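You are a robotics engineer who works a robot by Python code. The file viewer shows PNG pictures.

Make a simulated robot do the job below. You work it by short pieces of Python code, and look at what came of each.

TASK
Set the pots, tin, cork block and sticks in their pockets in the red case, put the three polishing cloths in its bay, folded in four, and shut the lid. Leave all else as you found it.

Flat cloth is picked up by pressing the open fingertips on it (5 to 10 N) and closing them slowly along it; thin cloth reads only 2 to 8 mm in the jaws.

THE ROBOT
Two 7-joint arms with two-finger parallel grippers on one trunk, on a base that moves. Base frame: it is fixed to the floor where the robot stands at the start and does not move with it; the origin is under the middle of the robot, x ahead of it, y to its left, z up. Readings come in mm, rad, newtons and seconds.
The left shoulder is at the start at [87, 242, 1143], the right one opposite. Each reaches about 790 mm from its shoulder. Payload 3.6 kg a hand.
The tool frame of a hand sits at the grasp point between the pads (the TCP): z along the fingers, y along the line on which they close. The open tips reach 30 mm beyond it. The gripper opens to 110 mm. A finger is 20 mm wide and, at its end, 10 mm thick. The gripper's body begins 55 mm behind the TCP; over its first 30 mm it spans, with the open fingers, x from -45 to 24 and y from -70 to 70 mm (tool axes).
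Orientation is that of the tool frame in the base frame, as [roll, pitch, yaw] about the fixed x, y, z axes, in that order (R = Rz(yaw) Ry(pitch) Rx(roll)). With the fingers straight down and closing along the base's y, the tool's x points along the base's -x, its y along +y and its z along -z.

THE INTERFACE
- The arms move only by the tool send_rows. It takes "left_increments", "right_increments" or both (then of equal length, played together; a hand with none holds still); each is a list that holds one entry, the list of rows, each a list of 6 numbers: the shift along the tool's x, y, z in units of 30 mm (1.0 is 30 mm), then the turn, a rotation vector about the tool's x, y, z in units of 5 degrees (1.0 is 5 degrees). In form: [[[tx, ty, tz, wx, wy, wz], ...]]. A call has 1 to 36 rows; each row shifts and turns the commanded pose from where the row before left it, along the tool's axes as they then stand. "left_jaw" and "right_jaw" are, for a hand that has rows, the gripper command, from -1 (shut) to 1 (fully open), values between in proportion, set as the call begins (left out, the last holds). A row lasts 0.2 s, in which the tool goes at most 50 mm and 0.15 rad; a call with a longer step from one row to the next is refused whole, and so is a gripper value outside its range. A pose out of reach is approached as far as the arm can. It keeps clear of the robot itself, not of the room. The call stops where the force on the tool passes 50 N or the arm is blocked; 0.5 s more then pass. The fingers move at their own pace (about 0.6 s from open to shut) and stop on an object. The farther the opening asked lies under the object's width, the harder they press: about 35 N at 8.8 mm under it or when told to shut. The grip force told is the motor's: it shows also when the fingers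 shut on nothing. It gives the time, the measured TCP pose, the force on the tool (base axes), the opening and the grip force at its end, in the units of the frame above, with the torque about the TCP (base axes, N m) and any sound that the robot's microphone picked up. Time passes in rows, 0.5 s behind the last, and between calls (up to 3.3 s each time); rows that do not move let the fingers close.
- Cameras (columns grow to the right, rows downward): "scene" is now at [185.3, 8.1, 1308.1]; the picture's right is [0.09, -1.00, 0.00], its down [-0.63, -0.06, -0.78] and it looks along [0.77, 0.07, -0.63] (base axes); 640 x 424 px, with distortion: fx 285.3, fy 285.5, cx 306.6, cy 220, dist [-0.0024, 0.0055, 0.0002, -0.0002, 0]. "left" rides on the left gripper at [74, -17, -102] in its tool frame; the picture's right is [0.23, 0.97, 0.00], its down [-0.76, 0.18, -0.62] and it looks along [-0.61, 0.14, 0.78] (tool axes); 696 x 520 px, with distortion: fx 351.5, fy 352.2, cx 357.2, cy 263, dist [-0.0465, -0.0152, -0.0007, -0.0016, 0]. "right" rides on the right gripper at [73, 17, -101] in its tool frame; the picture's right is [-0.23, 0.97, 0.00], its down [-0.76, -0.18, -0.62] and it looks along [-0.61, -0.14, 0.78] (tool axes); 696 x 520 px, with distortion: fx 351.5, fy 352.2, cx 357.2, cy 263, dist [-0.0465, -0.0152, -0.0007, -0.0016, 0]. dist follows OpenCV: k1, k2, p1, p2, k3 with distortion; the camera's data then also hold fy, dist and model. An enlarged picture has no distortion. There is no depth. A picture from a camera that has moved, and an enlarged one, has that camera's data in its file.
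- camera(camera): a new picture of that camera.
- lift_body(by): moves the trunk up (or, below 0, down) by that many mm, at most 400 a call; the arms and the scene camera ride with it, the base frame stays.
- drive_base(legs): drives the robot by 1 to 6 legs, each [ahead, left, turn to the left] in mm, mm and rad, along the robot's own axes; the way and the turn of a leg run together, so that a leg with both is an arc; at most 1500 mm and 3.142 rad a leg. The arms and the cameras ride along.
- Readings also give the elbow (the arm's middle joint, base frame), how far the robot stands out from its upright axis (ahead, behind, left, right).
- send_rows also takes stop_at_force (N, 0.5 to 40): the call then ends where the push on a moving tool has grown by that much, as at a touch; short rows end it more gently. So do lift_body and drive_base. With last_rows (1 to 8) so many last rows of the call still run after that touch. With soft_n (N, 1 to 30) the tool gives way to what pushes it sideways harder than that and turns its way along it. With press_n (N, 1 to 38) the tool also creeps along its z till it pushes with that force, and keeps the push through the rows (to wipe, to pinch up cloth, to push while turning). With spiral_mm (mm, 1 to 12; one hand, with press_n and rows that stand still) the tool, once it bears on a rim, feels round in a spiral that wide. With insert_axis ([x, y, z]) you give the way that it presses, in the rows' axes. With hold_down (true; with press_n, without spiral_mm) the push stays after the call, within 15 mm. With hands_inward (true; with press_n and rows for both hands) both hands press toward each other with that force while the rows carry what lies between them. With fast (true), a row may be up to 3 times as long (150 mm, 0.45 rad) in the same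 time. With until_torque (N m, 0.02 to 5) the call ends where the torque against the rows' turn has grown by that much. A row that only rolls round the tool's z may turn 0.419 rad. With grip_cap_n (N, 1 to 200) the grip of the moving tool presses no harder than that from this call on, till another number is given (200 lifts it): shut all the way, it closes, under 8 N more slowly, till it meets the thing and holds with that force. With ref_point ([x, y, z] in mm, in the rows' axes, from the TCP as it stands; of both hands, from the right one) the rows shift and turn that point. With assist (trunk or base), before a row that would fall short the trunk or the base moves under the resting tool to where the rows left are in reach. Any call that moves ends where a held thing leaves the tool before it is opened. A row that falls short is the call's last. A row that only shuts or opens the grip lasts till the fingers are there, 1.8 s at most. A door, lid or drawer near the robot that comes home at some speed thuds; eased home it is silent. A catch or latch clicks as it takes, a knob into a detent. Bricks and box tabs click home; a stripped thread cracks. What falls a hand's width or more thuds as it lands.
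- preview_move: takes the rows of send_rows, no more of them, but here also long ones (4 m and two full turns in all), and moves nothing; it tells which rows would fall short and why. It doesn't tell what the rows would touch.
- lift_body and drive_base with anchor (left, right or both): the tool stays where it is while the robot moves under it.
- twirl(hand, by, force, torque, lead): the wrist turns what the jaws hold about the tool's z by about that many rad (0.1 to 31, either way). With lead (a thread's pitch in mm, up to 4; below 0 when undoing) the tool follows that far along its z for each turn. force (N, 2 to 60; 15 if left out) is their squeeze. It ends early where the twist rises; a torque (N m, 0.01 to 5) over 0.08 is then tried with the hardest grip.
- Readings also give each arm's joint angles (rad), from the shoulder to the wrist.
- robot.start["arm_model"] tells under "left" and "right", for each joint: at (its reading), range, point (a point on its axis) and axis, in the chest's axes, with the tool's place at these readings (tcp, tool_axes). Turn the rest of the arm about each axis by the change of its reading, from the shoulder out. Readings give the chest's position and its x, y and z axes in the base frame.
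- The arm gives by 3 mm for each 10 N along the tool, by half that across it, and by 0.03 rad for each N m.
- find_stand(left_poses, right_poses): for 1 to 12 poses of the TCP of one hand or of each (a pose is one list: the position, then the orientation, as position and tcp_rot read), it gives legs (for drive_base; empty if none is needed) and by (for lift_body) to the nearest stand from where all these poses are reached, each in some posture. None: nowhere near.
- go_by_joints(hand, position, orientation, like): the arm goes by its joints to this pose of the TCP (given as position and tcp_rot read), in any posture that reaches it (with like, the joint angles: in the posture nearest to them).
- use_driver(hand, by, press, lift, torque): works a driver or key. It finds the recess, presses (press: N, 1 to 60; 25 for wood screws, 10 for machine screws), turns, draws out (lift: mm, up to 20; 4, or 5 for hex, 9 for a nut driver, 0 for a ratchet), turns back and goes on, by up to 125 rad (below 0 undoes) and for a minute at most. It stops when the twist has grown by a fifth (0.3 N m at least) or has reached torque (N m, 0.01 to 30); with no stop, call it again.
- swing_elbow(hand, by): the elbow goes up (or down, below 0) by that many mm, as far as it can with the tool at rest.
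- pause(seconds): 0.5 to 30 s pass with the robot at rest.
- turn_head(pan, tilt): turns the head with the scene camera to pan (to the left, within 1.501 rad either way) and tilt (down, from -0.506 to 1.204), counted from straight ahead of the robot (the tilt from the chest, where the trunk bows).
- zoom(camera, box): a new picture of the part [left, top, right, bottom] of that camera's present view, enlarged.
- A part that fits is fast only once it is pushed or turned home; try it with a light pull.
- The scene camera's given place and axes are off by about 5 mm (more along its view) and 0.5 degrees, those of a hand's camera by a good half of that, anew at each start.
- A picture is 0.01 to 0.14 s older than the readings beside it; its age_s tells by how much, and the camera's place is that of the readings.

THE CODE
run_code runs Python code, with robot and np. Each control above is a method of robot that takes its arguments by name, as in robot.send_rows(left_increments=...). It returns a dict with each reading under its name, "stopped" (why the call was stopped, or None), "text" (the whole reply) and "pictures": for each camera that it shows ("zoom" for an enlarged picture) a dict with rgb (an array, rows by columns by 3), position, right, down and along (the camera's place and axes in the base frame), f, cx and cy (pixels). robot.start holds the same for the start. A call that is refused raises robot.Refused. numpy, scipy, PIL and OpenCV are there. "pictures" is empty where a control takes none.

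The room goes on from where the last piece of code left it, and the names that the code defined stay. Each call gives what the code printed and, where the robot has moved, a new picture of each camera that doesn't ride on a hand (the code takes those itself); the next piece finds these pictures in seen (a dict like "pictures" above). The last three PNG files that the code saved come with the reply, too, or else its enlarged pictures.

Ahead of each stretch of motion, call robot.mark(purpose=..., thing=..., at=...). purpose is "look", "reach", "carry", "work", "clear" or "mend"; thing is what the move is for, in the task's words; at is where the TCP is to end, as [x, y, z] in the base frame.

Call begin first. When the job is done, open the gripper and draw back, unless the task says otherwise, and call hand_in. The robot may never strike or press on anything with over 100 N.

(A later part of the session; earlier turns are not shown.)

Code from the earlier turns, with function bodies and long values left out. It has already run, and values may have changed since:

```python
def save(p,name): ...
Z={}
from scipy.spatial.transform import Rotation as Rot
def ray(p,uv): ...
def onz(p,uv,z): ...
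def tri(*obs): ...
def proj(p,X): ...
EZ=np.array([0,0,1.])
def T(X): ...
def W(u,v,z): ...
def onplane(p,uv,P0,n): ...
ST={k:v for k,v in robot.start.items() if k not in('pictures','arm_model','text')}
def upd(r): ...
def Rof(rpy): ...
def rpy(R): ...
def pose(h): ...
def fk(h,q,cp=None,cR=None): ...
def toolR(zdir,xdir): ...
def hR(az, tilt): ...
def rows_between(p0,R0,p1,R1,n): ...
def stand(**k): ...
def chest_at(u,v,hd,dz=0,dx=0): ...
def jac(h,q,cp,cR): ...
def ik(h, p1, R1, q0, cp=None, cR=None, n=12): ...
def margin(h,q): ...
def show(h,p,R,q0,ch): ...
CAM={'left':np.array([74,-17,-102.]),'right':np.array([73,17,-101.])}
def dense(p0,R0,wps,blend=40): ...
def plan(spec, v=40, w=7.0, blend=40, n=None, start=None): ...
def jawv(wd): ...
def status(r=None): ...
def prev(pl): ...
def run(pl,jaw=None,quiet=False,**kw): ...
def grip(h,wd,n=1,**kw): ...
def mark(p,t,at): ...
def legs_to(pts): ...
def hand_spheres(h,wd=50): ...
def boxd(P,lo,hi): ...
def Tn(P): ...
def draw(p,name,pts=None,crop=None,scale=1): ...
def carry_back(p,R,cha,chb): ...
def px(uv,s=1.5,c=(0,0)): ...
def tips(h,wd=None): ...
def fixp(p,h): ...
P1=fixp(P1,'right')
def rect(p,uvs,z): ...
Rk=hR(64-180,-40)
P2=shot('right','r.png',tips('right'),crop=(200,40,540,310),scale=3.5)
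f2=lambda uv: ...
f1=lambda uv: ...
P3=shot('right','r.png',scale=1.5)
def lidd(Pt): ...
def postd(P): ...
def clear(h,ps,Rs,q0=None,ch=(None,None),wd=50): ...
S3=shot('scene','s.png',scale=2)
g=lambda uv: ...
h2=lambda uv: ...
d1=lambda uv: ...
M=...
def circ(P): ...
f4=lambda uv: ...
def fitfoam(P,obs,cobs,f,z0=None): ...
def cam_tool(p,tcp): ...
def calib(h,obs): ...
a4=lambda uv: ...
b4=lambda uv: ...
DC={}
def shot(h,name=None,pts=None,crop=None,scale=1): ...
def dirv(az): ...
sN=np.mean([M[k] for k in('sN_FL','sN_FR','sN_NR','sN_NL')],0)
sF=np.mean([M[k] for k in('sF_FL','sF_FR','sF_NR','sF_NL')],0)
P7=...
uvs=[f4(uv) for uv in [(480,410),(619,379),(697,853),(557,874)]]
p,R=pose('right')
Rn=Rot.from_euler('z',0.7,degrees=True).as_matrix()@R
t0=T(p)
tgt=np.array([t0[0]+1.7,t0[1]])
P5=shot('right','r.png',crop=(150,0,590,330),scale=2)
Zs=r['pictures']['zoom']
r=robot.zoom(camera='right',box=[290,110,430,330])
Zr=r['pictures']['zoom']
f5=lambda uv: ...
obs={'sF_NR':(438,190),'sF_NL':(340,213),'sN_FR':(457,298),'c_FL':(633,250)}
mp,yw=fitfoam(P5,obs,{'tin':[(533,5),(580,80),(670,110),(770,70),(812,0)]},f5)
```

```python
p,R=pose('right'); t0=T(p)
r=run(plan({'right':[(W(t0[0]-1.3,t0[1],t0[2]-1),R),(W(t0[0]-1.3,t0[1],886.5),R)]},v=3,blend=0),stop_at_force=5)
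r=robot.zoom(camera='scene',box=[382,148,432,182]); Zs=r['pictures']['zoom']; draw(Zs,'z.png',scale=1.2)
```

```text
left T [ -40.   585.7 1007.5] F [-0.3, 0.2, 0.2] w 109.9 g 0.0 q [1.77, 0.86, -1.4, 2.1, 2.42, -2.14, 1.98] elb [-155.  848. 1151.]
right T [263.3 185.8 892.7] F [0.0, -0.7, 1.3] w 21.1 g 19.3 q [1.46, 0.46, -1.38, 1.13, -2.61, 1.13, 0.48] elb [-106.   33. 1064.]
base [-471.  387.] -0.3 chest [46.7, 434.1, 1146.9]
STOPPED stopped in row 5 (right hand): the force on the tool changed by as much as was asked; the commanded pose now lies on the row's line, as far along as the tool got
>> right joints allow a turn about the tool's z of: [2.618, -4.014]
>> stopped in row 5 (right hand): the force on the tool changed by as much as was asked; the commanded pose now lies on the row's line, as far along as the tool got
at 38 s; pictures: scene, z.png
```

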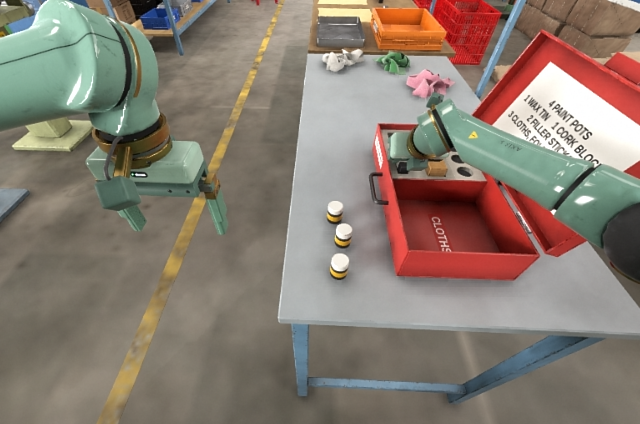

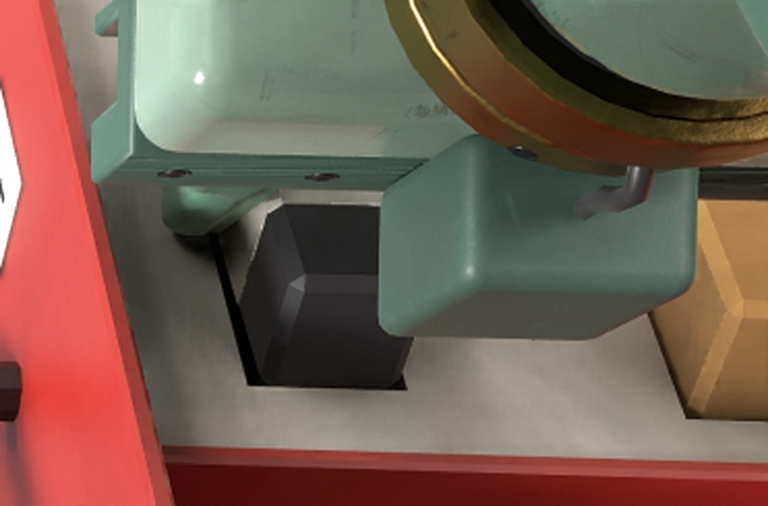

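```python
mark('clear','sticks',W(235,186,935))
r=grip('right',30)
r=robot.zoom(camera='scene',box=[382,148,432,182]); Zs=r['pictures']['zoom']; draw(Zs,'z.png',scale=1.2)
ZT=794.
def refix(p,R):
    p=dict(p); p['position']=p['position']+1.4*np.array(p['right'])+0.3*np.array(p['down'])+R@DC['right']; return p
P1c,P2c,P3c=[refix(p,Rk) for p in(P1,P2,P3)]
c2=rect(P1c,[px(uv) for uv in [(706,10),(759,2),(783,164),(728,171)]],815)
rect(P2c,[px(uv) for uv in [(724,7),(789,-3),(827,204),(753,219)]],815)
print(T(tri((P1c,px((839,316))),(P2c,px((882,374))))[0]))
def hand_spheres(h,wd=50):
    S=[]
    for s in(-1,1):
        for z in(25,10,-10,-30): 
            for x in(-5,5): S.append((x,s*(wd/2+5+(4 if z<0 else 0)),z,5 if z>0 else 8))
    for x in(-13,13):
        for y in(-57,-30,0,30,57):
            for z in(-65,-85): S.append((x,y,z,11))
    for y in(-12,12):
        for z in(-68,-88): S.append((-35,y,z,12))
    S+=[(0,0,-115,42),(0,0,-150,42),(0,0,-190,60)]
    c=CAM[h]-13*np.array([-.61,0,.78]); S.append((*c,30))
    return np.array(S,float)
S=hand_spheres('right',36); out=[]
for flip in(0,1):
  for tilt in range(-10,61,5):
    for roll in (0,10,20,30):
      for off in (0,10,20):
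        R=hR(60.5,tilt) if not flip else hR(60.5-180,-tilt)
        R=Rot.from_rotvec(-dirv(60.5)*np.radians(roll)).as_matrix()@R
        tip=W(c2[0],c2[1],806)-off*dirv(60.5); p=tip-R[:,2]*25
        P=Tn(S[:,:3]@R.T+p)
        d=[(lidd(P)-S[:,3]).min(),(postd(P)-S[:,3]).min(),(P[16:,2]-S[16:,3]).min()-ZT]
        out.append((min(d),flip,tilt,roll,off,*d,*P[-2,:2]))
out.sort(reverse=True)
for roll in(0,10,20,30):
    for o in [o for o in out if o[3]==roll][:5]: print(np.round(o))
```

```text
z 815 c [ 281.82 -119.54  815.  ] len 70.0 az 60.5 wid 21.8 az -29.2
z 815 c [ 281.28 -119.84  815.  ] len 69.8 az 60.2 wid 21.8 az -27.6
[ 286.33 -224.73  741.47]
[   3.    0.    5.    0.   10.    3.    4.   90.  268. -145.]
[  -2.    0.   10.    0.    0.   11.   -2.   87.  263. -152.]
[  -3.    1.    5.    0.   20.   -2.   -3.   90.  263. -153.]
[  -3.    0.    5.    0.   20.   11.   -3.   90.  263. -153.]
[  -5.    0.    0.    0.   20.   -5.   10.   91.  272. -137.]
[  13.    0.   20.   10.    0.   28.   13.   70.  215. -166.]
[  12.    0.   15.   10.   10.   19.   12.   73.  218. -159.]
[  11.    0.   15.   10.    0.   11.   21.   73.  223. -150.]
[  11.    0.   10.   10.   20.   11.   12.   76.  222. -151.]
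[   5.    1.   25.   10.    0.    8.    5.   66.  208. -182.]
[  18.    0.   25.   20.    0.   32.   18.   53.  179. -166.]
[  17.    0.   20.   20.   10.   23.   17.   57.  181. -158.]
[  15.    0.   20.   20.    0.   15.   24.   57.  185. -150.]
[  14.    0.   15.   20.   20.   14.   16.   60.  183. -150.]
[  12.    0.   30.   20.    0.   50.   12.   49.  173. -182.]
[  26.    0.   25.   30.   10.   31.   26.   38.  147. -159.]
[  25.    0.   30.   30.    0.   40.   25.   34.  148. -167.]
[  23.    0.   25.   30.   20.   39.   23.   38.  142. -168.]
[  22.    0.   25.   30.    0.   22.   31.   38.  152. -151.]
[  22.    0.   30.   30.   10.   49.   22.   34.  143. -176.]
at 39 s; pictures: scene, z.png
```

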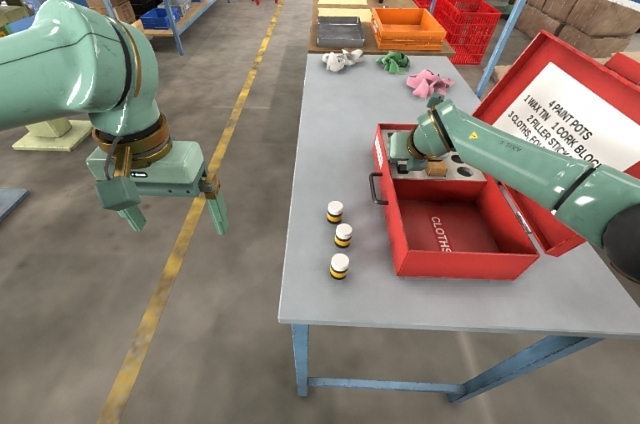

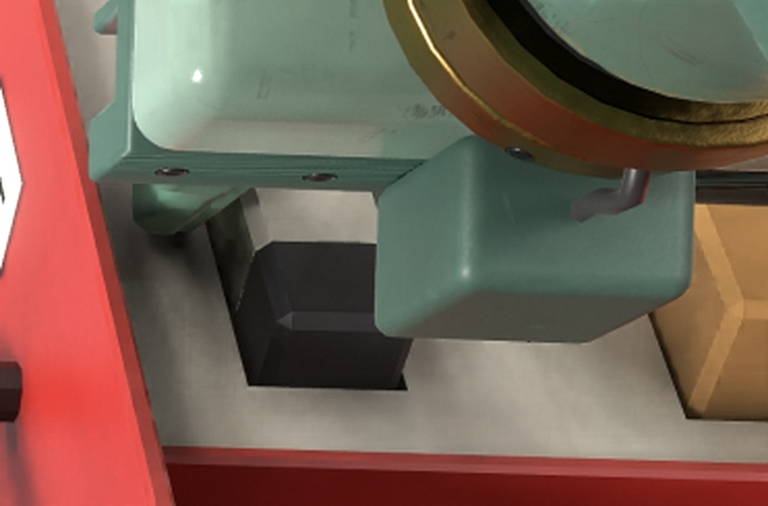

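```python
for flip in(0,1):
 for yo in(0,10,20,30,40):
  line=[]
  for roll in(0,10):
    out=[]
    for tilt in range(0,46,5):
      for off in (0,8,16):
        az=60.5-yo
        R=hR(az,tilt) if not flip else hR(az-180,-tilt)
        R=Rot.from_rotvec(-dirv(az)*np.radians(roll)).as_matrix()@R
        tip=W(c2[0],c2[1],809)-off*dirv(60.5); p=tip-R[:,2]*28
        P=Tn(S[:,:3]@R.T+p)
        d=[(lidd(P)-S[:,3]).min(),(postd(P)-S[:,3]).min(),(P[16:,2]-S[16:,3]).min()-ZT]
        out.append((min(d),tilt,off,*d))
    out.sort(reverse=True); line.append(np.round(out[0]))
  print(flip,yo,line)
```

```text
0 0 [array([-0.,  5., 16.,  6., -0., 96.]), array([14., 15.,  8., 16., 14., 79.])]
0 10 [array([ 3., 10.,  0.,  6.,  3., 93.]), array([12., 20.,  0., 15., 12., 76.])]
0 20 [array([ 6., 45., 16., 76.,  6., 26.]), array([15., 45., 16., 71., 15., 23.])]
0 30 [array([20., 45., 16., 63., 20., 26.]), array([24., 40.,  0., 37., 24., 36.])]
0 40 [array([27., 40., 16., 47., 27., 40.]), array([27., 40., 16., 27., 35., 36.])]
1 0 [array([-7.,  5., 16., -7., -0., 96.]), array([ 4., 25.,  0.,  7.,  4., 72.])]
1 10 [array([ 2.,  5., 16.,  2.,  2., 96.]), array([ 7., 25.,  0.,  7.,  8., 72.])]
1 20 [array([ 6., 45., 16., 76.,  6., 46.]), array([15., 45., 16., 57., 15., 43.])]
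1 30 [array([20., 45., 16., 63., 20., 46.]), array([27., 45., 16., 50., 27., 43.])]
1 40 [array([31., 45., 16., 51., 31., 46.]), array([38., 45., 16., 38., 39., 43.])]
at 39 s; pictures: none, as the robot has not moved
```

```python
az2=27; Rs2=hR(az2-180,-45); f_=dirv(az2); l_=dirv(az2+90)
ps2=W(281.6,-119.7,828.5)-(10+14)*f_+20*l_; pre2=ps2-Rs2[:,2]*60
p,R=pose('right')
pe=W(-62,-105,925)
pl=plan({'right':[(p-R[:,2]*20+EZ*28,R),(W(0,90,935),hR(-176,-36)),(W(-84,-15,925),hR(-172,-33)),(pe,hR(-158,-42))]},blend=50)
q=clear('right',pl['right']['p'][2:],pl['right']['R'][2:],wd=45); t=prev(pl); print(q,t,len(pl['right']['rows']))
A1=(-415,270,0); ch0=(np.array(ST['chest position']),np.array(ST['chest axes']).T); ch1=chest_at(*A1)
x,y,a=ST['robot x, y, heading']; b0=T([x,y,0])
for f in (.25,.5,1):
    ch=chest_at(b0[0]+(A1[0]-b0[0])*f,b0[1]+(A1[1]-b0[1])*f,0); p_,R_=carry_back(pe,hR(-158,-42),ch0,ch); print(T(p_).round(),end=' '); clear('right',[p_],[R_],q,ch,40)
pl2=plan({'right':[(pre2,Rs2),(ps2,Rs2)]},start={'right':(p_,R_)}); print(clear('right',pl2['right']['p'],pl2['right']['R'],q,ch1,95),T(ps2))
if t.startswith('every'):
    mark('reach','sticks',ps2)
    r=run(pl,quiet=True)
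    if not r['stopped']:
        r=upd(robot.drive_base(legs=legs_to([A1]))); status(r)
```

```text
right lid/hand 35 lid/arm 65 case 25 table 103 post 311 | J4 margin 0.11 err 0
[ 1.39  1.88 -1.56  2.   -1.42  0.61 -0.65] every row is in reach 15
[ -40. -133.  924.] right lid/hand 49 lid/arm 128 case 104 table 103 post 285 | J4 margin 0.51 err 0
[ -26. -163.  924.] right lid/hand 66 lid/arm 132 case 128 table 103 post 269 | J4 margin 0.51 err 0
[   1. -221.  924.] right lid/hand 112 lid/arm 153 case 183 table 103 post 244 | J4 margin 0.51 err 0
right lid/hand 30 lid/arm 53 case 47 table 8 post 34 | J4 margin 0.51 err 0
[ 1.33  0.96 -1.48  1.18 -1.49  0.57 -0.63] [ 251.14 -112.78  828.5 ]
left T [  13.6  472.  1007.5] F [0.3, -0.4, 0.3] w 109.9 g 0.1 q [1.77, 0.86, -1.4, 2.1, 2.42, -2.14, 1.98] elb [-104.  734. 1151.]
right T [  -3.5 -219.1  923.6] F [-0.5, -0.8, -0.2] w 30.0 g 0.0 q [1.39, 1.88, -1.56, 2.0, -1.41, 0.61, -0.67] elb [-392. -274. 1168.]
base [-415.  271.] 0.2 chest [116.1, 325.3, 1146.4]
at 44 s; pictures: scene
```

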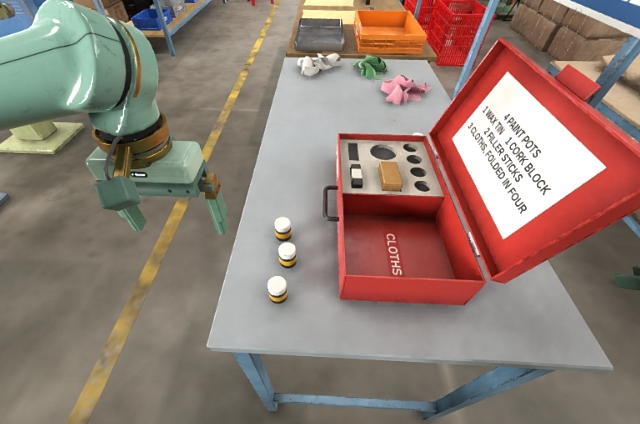

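```python
pl=plan({'right':[(pre2,Rs2)]},v=35)
q=clear('right',pl['right']['p'],pl['right']['R'],wd=92); t=prev(pl); print(t)
r=run(pl,jaw={'right':92})
P8=shot('right','r.png',scale=1.8)
```

```text
right lid/hand 36 lid/arm 58 case 68 table 51 post 43 | J4 margin 0.51 err 0
every row is in reach
left T [  13.8  472.7 1007.7] F [0.1, 0.1, 0.1] w 109.9 g 0.0 q [1.77, 0.86, -1.4, 2.1, 2.42, -2.14, 1.98] elb [-104.  734. 1151.]
right T [ 213.2 -131.2  871.3] F [-0.6, -1.2, -0.3] w 91.7 g 0.0 q [1.39, 1.13, -1.49, 1.39, -1.55, 0.62, -0.55] elb [-181. -238. 1088.]
base [-415.  271.] 0.2 chest [115.8, 326.3, 1146.3]
>> right joints allow a turn about the tool's z of: [3.491, -2.443]
at 46 s; pictures: scene, r.png
```

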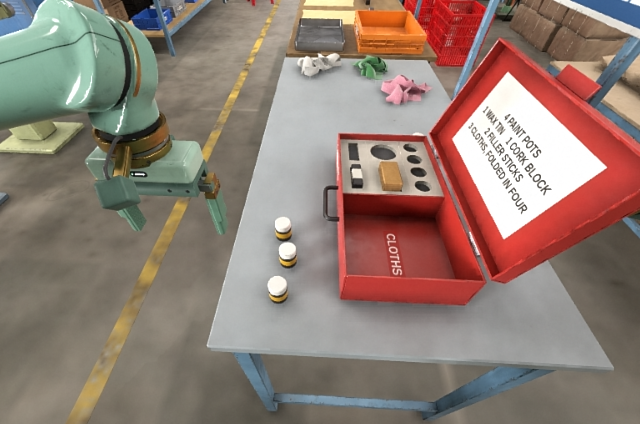

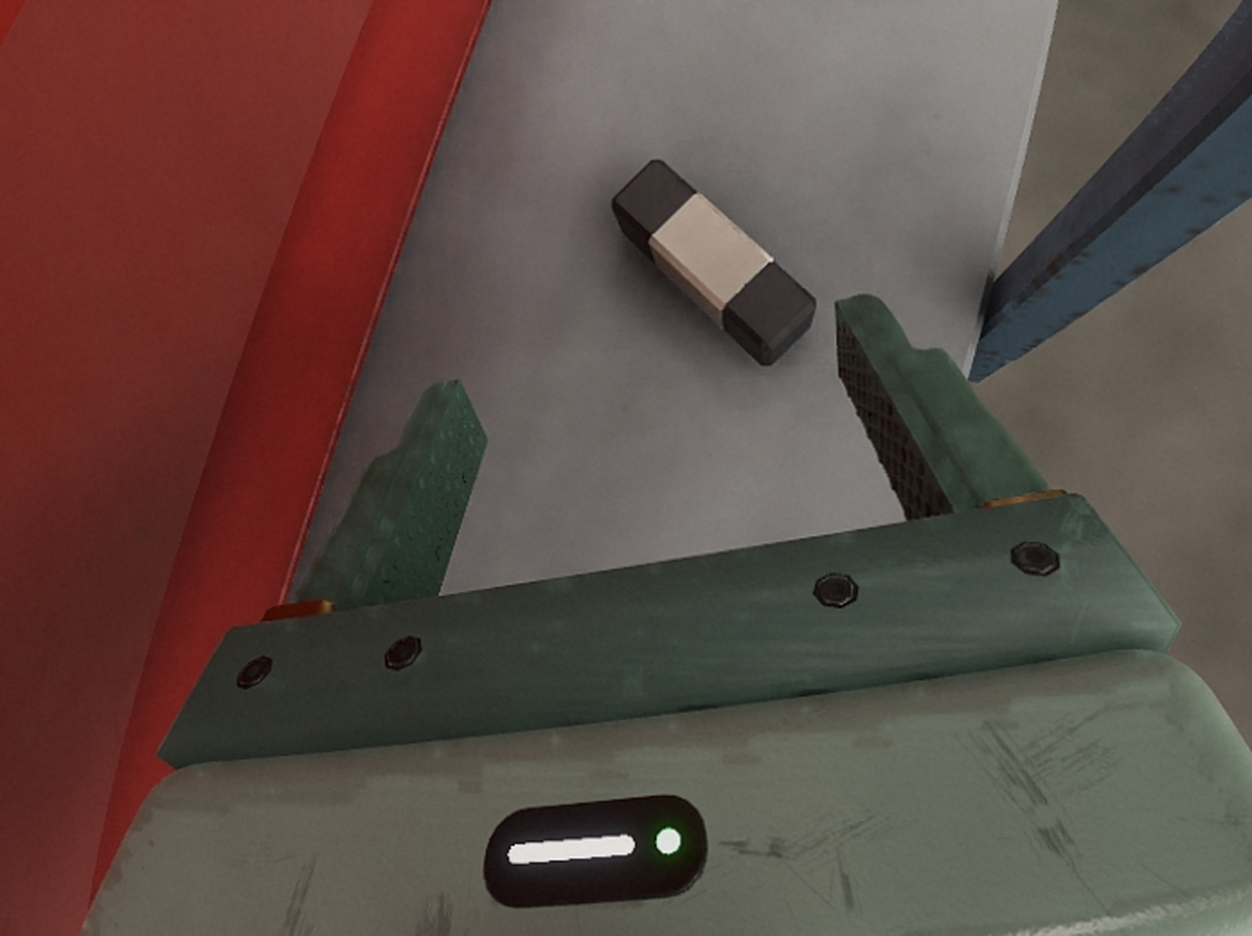

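```python
c3=rect(P8,[px(uv,1.8) for uv in [(610,203),(657,156),(818,303),(765,351)]],814)
ps2=W(c3[0],c3[1],828.0)-(7+14)*f_+16*l_
pl=plan({'right':[(ps2,Rs2)]},v=18); clear('right',pl['right']['p'],pl['right']['R'],wd=98)
mark('reach','sticks',ps2)
r=run(pl,jaw={'right':98},stop_at_force=8)
if not r['stopped']:
    r=grip('right',0,n=1); status(r)
P9=shot('right','r.png',scale=1.8)
```

```text
z 814 c [ 281.63 -120.11  814.  ] len 69.8 az 60.9 wid 21.1 az -29.6
right lid/hand 33 lid/arm 52 case 49 table 8 post 28 | J4 margin 1.07 err 0
left T [  13.8  472.7 1007.6] F [0.2, 0.2, 0.3] w 109.9 g 0.2 q [1.77, 0.86, -1.4, 2.1, 2.42, -2.14, 1.98] elb [-104.  734. 1151.]
right T [ 255.4 -115.4  827.6] F [-1.0, -1.0, 0.1] w 97.7 g 0.1 q [1.32, 0.93, -1.45, 1.11, -1.45, 0.61, -0.72] elb [-137. -199. 1057.]
base [-415.  271.] 0.2 chest [115.9, 326.2, 1146.2]
>> right joints allow a turn about the tool's z of: [4.538, -2.269]
left T [  13.7  472.8 1007.6] F [0.2, 0.3, 0.2] w 109.9 g 0.1 q [1.77, 0.86, -1.4, 2.1, 2.42, -2.14, 1.98] elb [-104.  734. 1151.]
right T [ 255.8 -115.7  828.1] F [-0.1, -0.8, 2.1] w 21.1 g 20.0 q [1.32, 0.92, -1.44, 1.11, -1.45, 0.61, -0.72] elb [-137. -199. 1057.]
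base [-415.  271.] 0.2 chest [115.8, 326.3, 1146.3]
>> right joints allow a turn about the tool's z of: [4.538, -2.269]
at 53 s; pictures: scene, r.png
```

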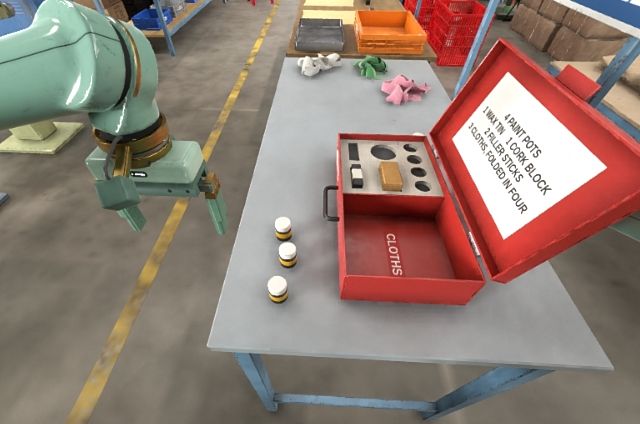

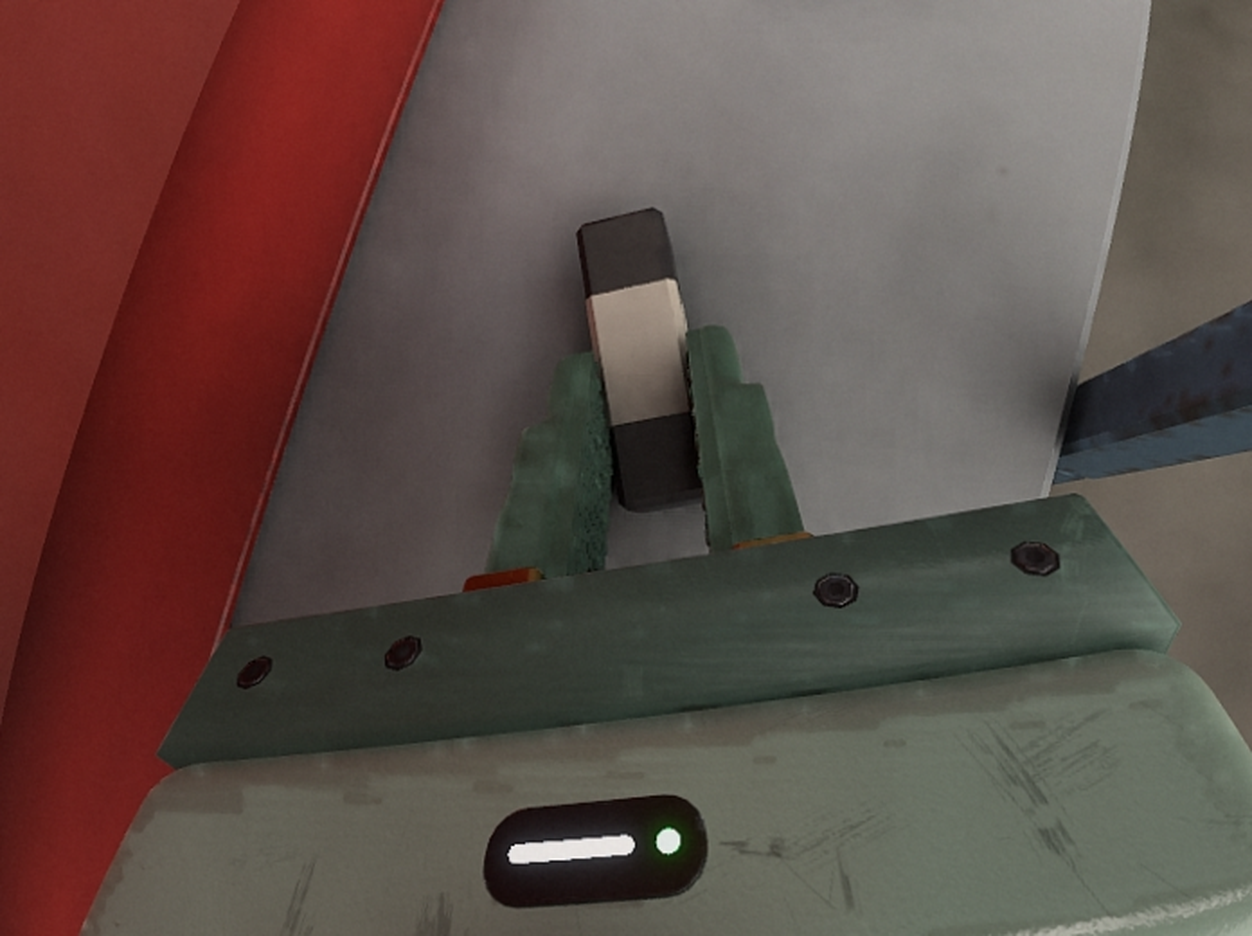

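```python
S4=shot('scene')
r=robot.zoom(camera='scene',box=[180,320,460,424]); draw(r['pictures']['zoom'],'z.png',scale=1.6)
for uv in [(29,192),(0,222),(72,150),(92,122)]: print(T(onz(S3,uv,0)))
p,R=pose('right'); pe=W(-72,-115,940); Re=hR(-160,-45)
pl=plan({'right':[(p-R[:,2]*45+EZ*15,R),(W(0,-165,925),R),(pe,Re)]},blend=60)
q=clear('right',pl['right']['p'],pl['right']['R'],wd=22); t=prev(pl); print(q,t)
ch0=(np.array(ST['chest position']),np.array(ST['chest axes']).T); x,y,a=ST['robot x, y, heading']; b0=T([x,y,0])
way=[(-450,470,0),(-390,720,-25),(-100,800,-62),(330,760,-90),(620,650,-90)]
pts=[(b0[0],b0[1],0)]+way
for i in range(len(way)):
  for f in (.33,.66,1):
    ch=chest_at(*(np.array(pts[i])*(1-f)+np.array(pts[i+1])*f)); p_,R_=carry_back(pe,Re,ch0,ch); print(T(p_).round(),end=' '); clear('right',[p_],[R_],q,ch,22)
print(legs_to(way))
```

```text
[1005.78 2279.39    0.  ]
[ 745.15 2271.23    0.  ]
[1475.43 2273.37    0.  ]
[1881.7  2340.95    0.  ]
right lid/hand 33 lid/arm 53 case 67 table 8 post 32 | J4 margin 0.01 err 0
[ 1.38  2.08 -1.64  2.51 -2.11  0.48  0.14] every row is in reach
[-79. -51. 940.] right lid/hand 54 lid/arm 155 case 83 table 120 post 346 | J4 margin 0.01 err 0
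[-90.  14. 940.] right lid/hand 70 lid/arm 169 case 80 table 120 post 382 | J4 margin 0.01 err 0
[-102.   82.  940.] right lid/hand 117 lid/arm 198 case 90 table 120 post 427 | J4 margin 0.01 err 0
[-142.  119.  940.] right lid/hand 168 lid/arm 262 case 128 table 124 post 484 | J4 margin 0.01 err 0
[-187.  164.  940.] right lid/hand 230 lid/arm 335 case 173 table 144 post 551 | J4 margin 0.01 err 0
[-239.  221.  940.] right lid/hand 305 lid/arm 419 case 223 table 177 post 630 | J4 margin 0.01 err 0
[-252.  227.  940.] right lid/hand 319 lid/arm 445 case 233 table 185 post 649 | J4 margin 0.01 err 0
[-267.  256.  940.] right lid/hand 351 lid/arm 483 case 249 table 195 post 684 | J4 margin 0.01 err 0
[-279.  311.  940.] right lid/hand 400 lid/arm 534 case 270 table 204 post 733 | J4 margin 0.01 err 0
[-214.  333.  940.] right lid/hand 378 lid/arm 513 case 217 table 156 post 704 | J4 margin 0.01 err 0
[-141.  366.  940.] right lid/hand 375 lid/arm 511 case 178 table 123 post 686 | J4 margin 0.01 err 0
[-58. 412. 940.] right lid/hand 397 lid/arm 532 case 175 table 120 post 679 | J4 margin 0.01 err 0
[ 38. 376. 940.] right lid/hand 354 lid/arm 488 case 125 table 120 post 605 | J4 margin 0.01 err 0
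[134. 340. 940.] right lid/hand 318 lid/arm 453 case 92 table 120 post 539 | J4 margin 0.01 err 0
[232. 302. 940.] right lid/hand 281 lid/arm 417 case 61 table 120 post 482 | J4 margin 0.01 err 0
[[-34.46896591642107, 198.9821008248465, -0.003336293856408268], [4.5034971151344445, 259.1109537231124, -0.4363323129985824], [158.02169075355377, 262.18478041439033, -0.6457718232379019], [144.26956737524952, 411.63418004463415, -0.4886921905584123], [110.00000000000007, 290.0000000000001, 0.0]]
at 53 s; pictures: scene, z.png
```

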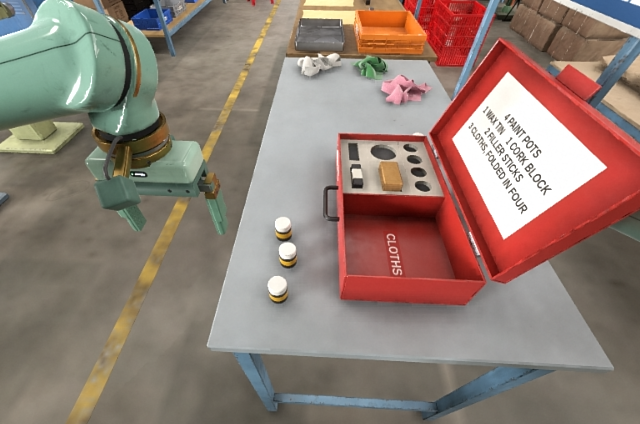

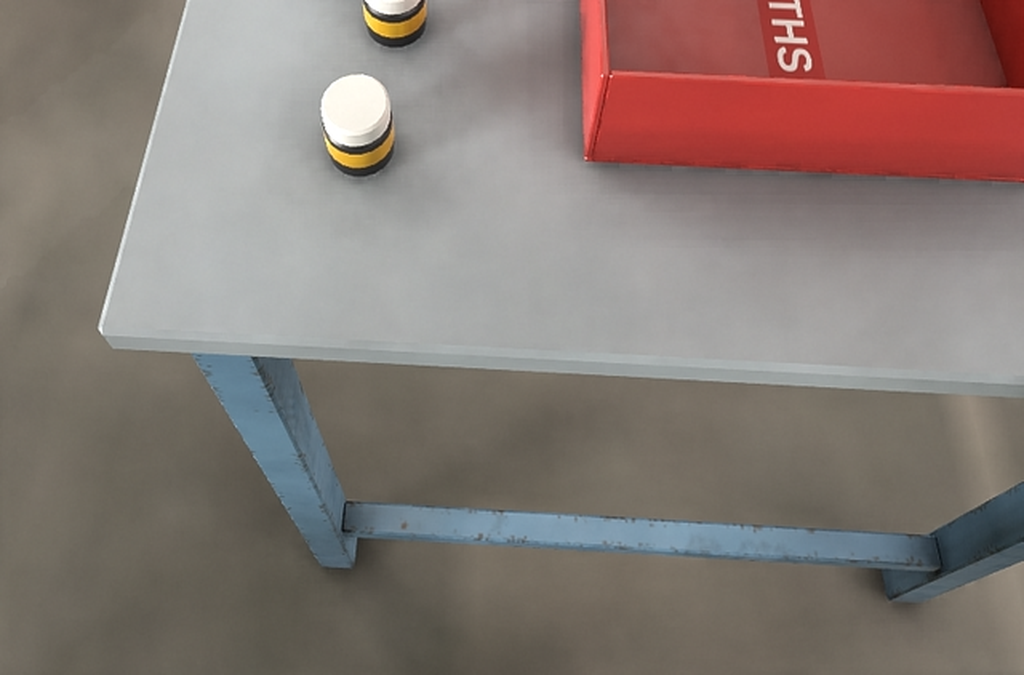

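```python
pe=W(-58,-125,940)
pl=plan({'right':[(p-R[:,2]*45+EZ*15,R),(W(20,-165,925),R),(pe,Re)]},blend=60)
way=[(-455,470,0),(-410,740,-25),(-100,850,-62),(330,780,-90),(610,655,-90)]
mark('carry','sticks',W(358,190,893))
r=run(pl,quiet=True)
if not r['stopped'] and ST['right_gripper_width']>18:
    r=upd(robot.drive_base(legs=legs_to(way))); status(r)
S5=shot('scene','s.png',scale=2)
```

```text
left T [ 843.8  261.6 1007.4] F [-0.3, -0.1, -0.3] w 109.9 g 0.0 q [1.78, 0.86, -1.4, 2.1, 2.42, -2.14, 1.98] elb [1103.  382. 1151.]
right T [246.  324.3 939.4] F [-0.8, 0.7, -0.2] w 21.1 g 19.3 q [1.36, 2.05, -1.6, 2.46, -2.08, 0.48, 0.13] elb [ 106.  701. 1187.]
base [636. 686.] -89.0 chest [1053.2, 792.7, 1145.1]
at 65 s; pictures: scene, s.png
```

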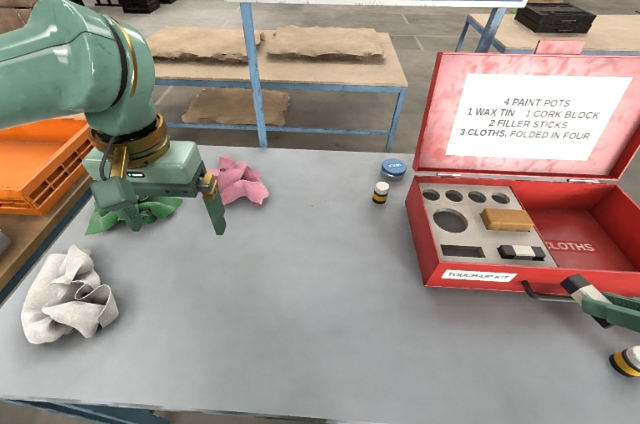

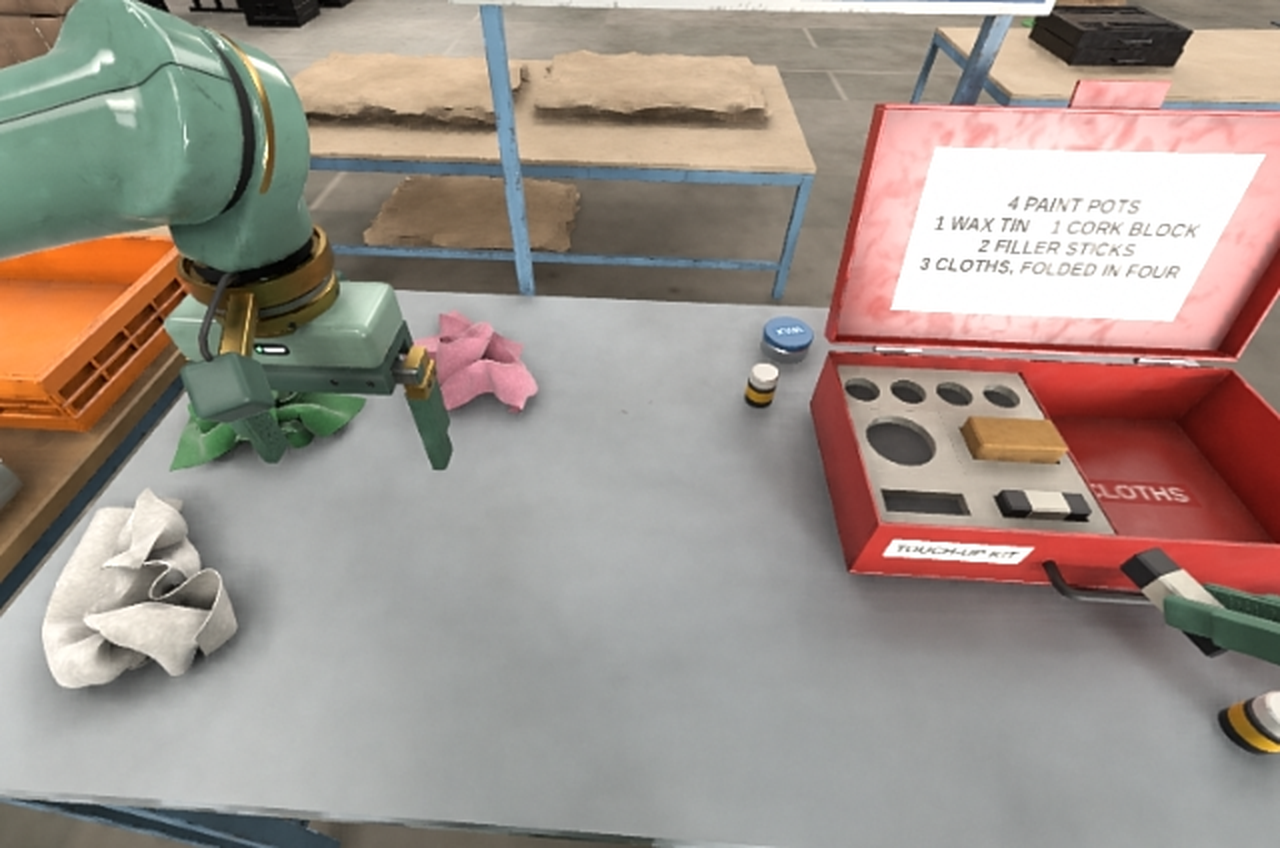

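```python
r=robot.zoom(camera='scene',box=[355,145,455,215]); Z['t']=r['pictures']['zoom']; draw(Z['t'],'z.png',scale=2)
print(T(S5['position']))
for n,uv,z in [('FL top',(882,528),879),('FL bot',(851,571),794),('FR top',(831,352),879),('FR bot',(810,402),794),('tinpocket',(901,441),862),('p1',(861,389),862),('p4',(1001,396),862),('pot4 top',(764,371),841),('tin top',(788,329),826),('lid top',(875,105),1100),('edge',(400,822),794),('edge back',(700,302),794),('edge far',(100,493),794)]:
    print(n,T(onz(S5,g(uv),z)))
```

```text
[ 646.    509.86 1292.7 ]
FL top [435.74 231.15 879.  ]
FL bot [434.36 225.63 794.  ]
FR top [436.73   0.4  879.  ]
FR bot [437.14  -6.01 794.  ]
tinpocket [383.22 114.17 862.  ]
p1 [406.86  40.25 862.  ]
p4 [258.58  41.1  862.  ]
pot4 top [502.75  -6.03 841.  ]
tin top [ 457.77 -108.19  826.  ]
lid top [ 443.12  -87.77 1100.  ]
edge [806.27 454.59 794.  ]
edge back [ 566.07 -206.42  794.  ]
edge far [1219.95  185.31  794.  ]
at 65 s; pictures: z.png
```

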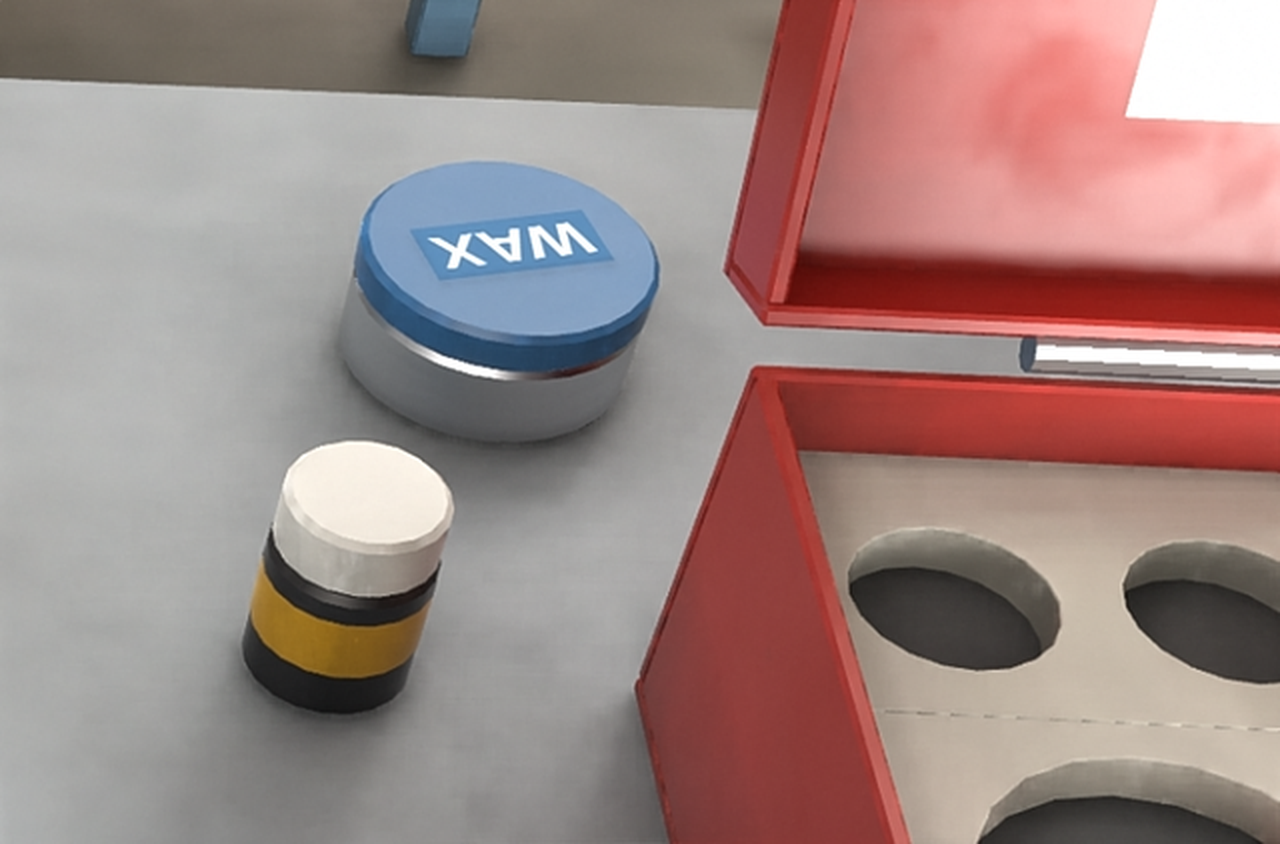

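```python
for v in (100,50,0,-50,-100):
    print(v,end=' ');stand(left_poses=[list(W(850,v,830))+rpy(hR(-150,0))],right_poses=[list(W(420,v+20,950))+rpy(hR(-150,0))])
def search(h,c,azs,tilts,wd,ch,q0,tipoff=22):
    S=hand_spheres(h,wd)
    for az in azs:
        line=[]
        for tilt in tilts:
            R=hR(az-180,-tilt); p=W(*c)-R[:,2]*tipoff; P=Tn(S[:,:3]@R.T+p)
            d=min((lidd(P)-S[:,3]).min(),(boxd(P[16:],[7,-4,792],[438,229,880])-S[16:,3]).min())
            line.append((tilt,round(d),round(np.linalg.norm(p-R[:,2]*190-fk(h,q0,*ch)[2][1]))))
        print(az,line)
B1=(450,600,-90); chB=chest_at(*B1)
search('left',(458,-108,815),(-110,-125,-140,-155,-170),(25,35,45),80,chB,ST['left_joint angles'])
search('left',(503,-6,830),(-90,-110,-125,-140,-155),(25,35,45),50,chB,ST['left_joint angles'])
```

```text
100 [] -100.0 -> T [636.34 686.36] -89.0
50 [] -200.0 -> T [636.34 686.36] -89.0
0 [[150.0, 0.0, 0.0]] 0.0 -> T [639.06 536.38] -89.0
-50 [[150.0, 0.0, 0.0]] 0.0 -> T [639.06 536.38] -89.0
-100 [[1050.0, 0.0, 0.0]] 0.0 -> T [ 655.38 -363.47] -89.0
-110 [(25, -18, 587), (35, -21, 561), (45, -24, 541)]
-125 [(25, -12, 590), (35, -11, 565), (45, -10, 547)]
-140 [(25, -4, 600), (35, 0, 579), (45, 10, 564)]
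-155 [(25, 6, 615), (35, 19, 600), (45, 29, 591)]
-170 [(25, 22, 635), (35, 35, 627), (45, 41, 624)]
-90 [(25, 14, 482), (35, 5, 459), (45, -3, 443)]
-110 [(25, 25, 476), (35, 24, 450), (45, 25, 432)]
-125 [(25, 36, 479), (35, 39, 455), (45, 42, 438)]
-140 [(25, 31, 489), (35, 54, 469), (45, 61, 456)]
-155 [(25, 25, 505), (35, 52, 491), (45, 67, 484)]
at 65 s; pictures: scene
```

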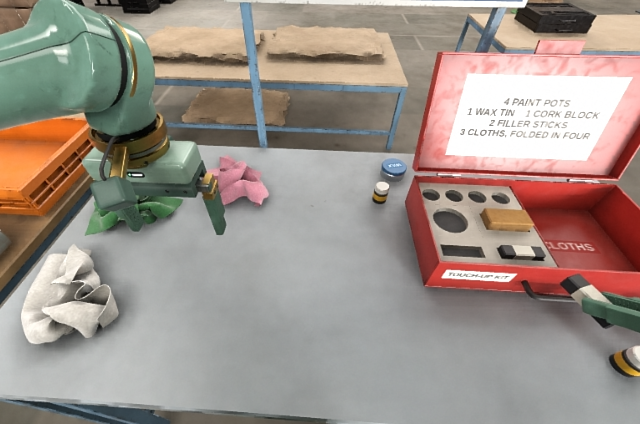

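```python
p9=P9['tcp']; c=rect(P9,[px(uv,1.8) for uv in [(575,227),(662,205),(712,492),(618,506)]],814); off2=(W(*c)-p9[0])@dirv(27); print('offset',off2)
pp=W(sF[0]-off2,sF[1]-1,918); Rp=hR(-179.6,-45)
pl=plan({'right':[(W(335,215,945),hR(-190,-45)),(pp,Rp)]},blend=60)
q=clear('right',pl['right']['p'],pl['right']['R'],wd=22); t=prev(pl); print(q,t)
if t.startswith('every'):
    mark('carry','sticks',pp-26*EZ)
    r=upd(robot.turn_head(pan=-0.5,tilt=0.85))
    r=run(pl)
    P7=shot('right','r.png',crop=(150,0,590,330),scale=2.8)
```

```text
z 814 c [ 277.92 -104.47  814.  ] len 69.7 az 26.9 wid 21.9 az -63.2
offset 24.780857571409904
right lid/hand 143 lid/arm 182 case 12 table 98 post 327 | J4 margin 0.05 err 0
[ 1.42  1.19 -1.4   1.62 -1.32  1.37 -1.74] every row is in reach
left T [ 843.3  261.8 1007.7] F [-0.3, -0.2, -0.2] w 109.9 g 0.1 q [1.78, 0.86, -1.4, 2.1, 2.42, -2.14, 1.98] elb [1103.  382. 1151.]
right T [352.2 189.2 917.8] F [-0.7, 2.0, 0.5] w 21.1 g 20.3 q [1.37, 1.19, -1.35, 1.63, -1.35, 1.38, -1.73] elb [ 121.  459. 1094.]
base [636. 686.] -89.0 chest [1052.6, 792.6, 1145.3]
>> right joints allow a turn about the tool's z of: [4.712, -1.222]
at 70 s; pictures: scene, r.png
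```

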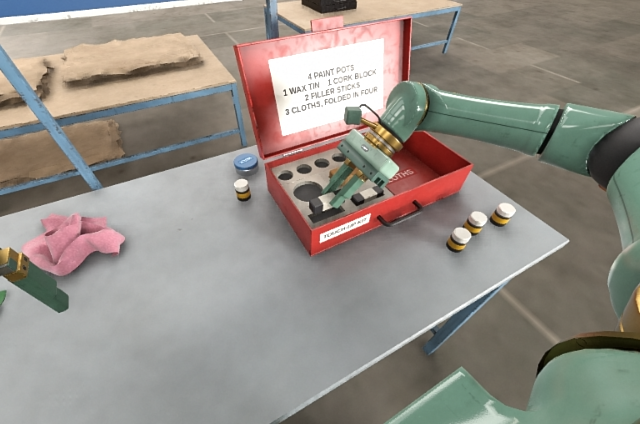

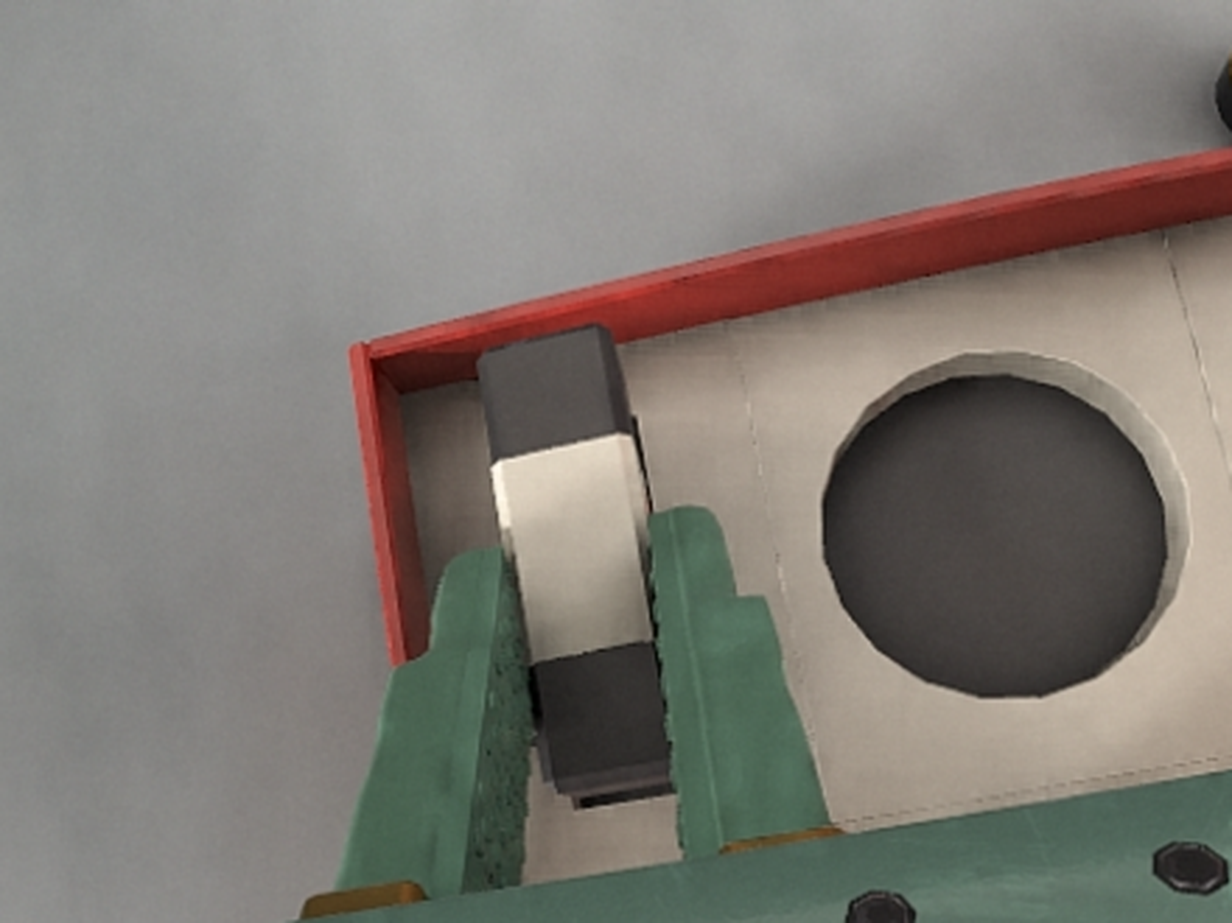

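```python
obs={'sF_FR':(637,415),'sF_NL':(574,810)}
tinpts=[(821,520),(870,403),(990,350),(1130,402),(1192,520),(1150,640),(1010,698),(880,650)]
mp,yw=fitfoam(P7,obs,{'tin':tinpts},f4)
print('pocket',mp(sF),mp(M['sF_FR']),mp(M['sF_NL']))
for z in (861,864): print(z,circ([T(onz(P7,f4(uv),z)) for uv in tinpts]),[T(onz(P7,f4(uv),z)) for uv in [(637,415),(574,810),(654,510)]])
print([T(onz(P7,f4(uv),880)) for uv in [(350,345),(1228,150),(390,660)]])
uvs=[f4(uv) for uv in [(476,355),(607,321),(685,765),(549,789)]]
for z in (902,904): rect(P7,uvs,z)
r=robot.zoom(camera='scene',box=[295,180,385,240]); draw(r['pictures']['zoom'],'z.png',scale=1.6)
```

```text
fit du dv z yaw [ -0.15  -0.24 861.4 ] 0.33095715734581416 res 0.16488333350017115
pocket [377.63 190.35 861.4 ] [414.76 178.02 861.4 ] [340.44 202.56 861.4 ]
861 (array([379.84, 114.28]), np.float64(33.44005003888344)) [array([415.06, 177.87, 861.  ]), array([340.31, 202.63, 861.  ]), array([395.22, 177.84, 861.  ])]
864 (array([379.05, 115.22]), np.float64(32.900638614403796)) [array([413.7 , 177.78, 864.  ]), array([340.15, 202.15, 864.  ]), array([394.18, 177.75, 864.  ])]
[array([432.6 , 228.13, 880.  ]), array([432.67,  67.65, 880.  ]), array([371.28, 228.45, 880.  ])]
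z 902 c [377.2  189.23 902.  ] len 70.6 az 0.4 wid 21.1 az -89.1
z 904 c [376.55 189.   904.  ] len 69.6 az 0.4 wid 20.8 az -89.1
at 70 s; pictures: z.png
```

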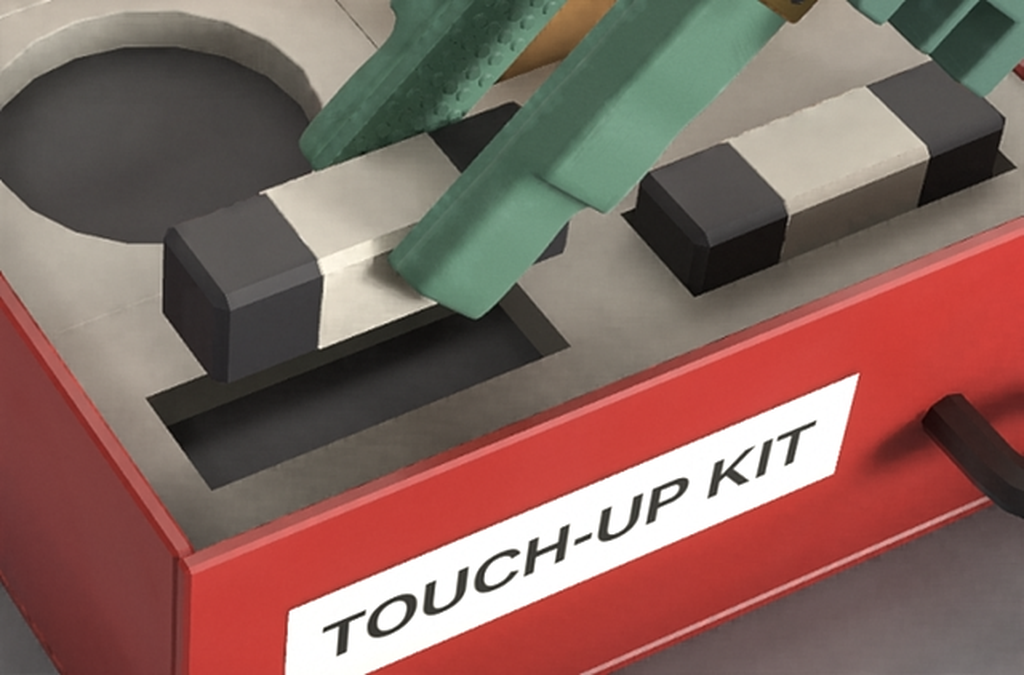

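```python
p,R=pose('right'); t0=T(p); tgt=np.array([t0[0]+0.4,t0[1]+1.1])
r=run(plan({'right':[(W(*tgt,900),R)]},v=12),quiet=True)
print(T(pose('right')[0]),tgt)
r=run(plan({'right':[(W(*tgt,887),R)]},v=4),stop_at_force=5)
r=robot.zoom(camera='scene',box=[295,180,385,240]); draw(r['pictures']['zoom'],'z.png',scale=1.6)
```

```text
[352.59 190.01 900.9 ] [352.58 190.25]
left T [ 843.3  261.9 1007.8] F [0.1, -0.2, 0.0] w 109.9 g 0.1 q [1.78, 0.86, -1.4, 2.1, 2.42, -2.14, 1.98] elb [1103.  382. 1151.]
right T [352.7 190.5 893.2] F [-0.9, 1.5, 0.8] w 21.1 g 19.3 q [1.32, 1.18, -1.35, 1.61, -1.34, 1.34, -1.76] elb [ 123.  458. 1085.]
base [636. 686.] -89.0 chest [1052.6, 792.7, 1145.3]
STOPPED stopped in row 5 (right hand): the force on the tool changed by as much as was asked; the commanded pose now lies on the row's line, as far along as the tool got
>> right joints allow a turn about the tool's z of: [4.712, -1.222]
>> stopped in row 5 (right hand): the force on the tool changed by as much as was asked; the commanded pose now lies on the row's line, as far along as the tool got
at 72 s; pictures: scene, z.png
```

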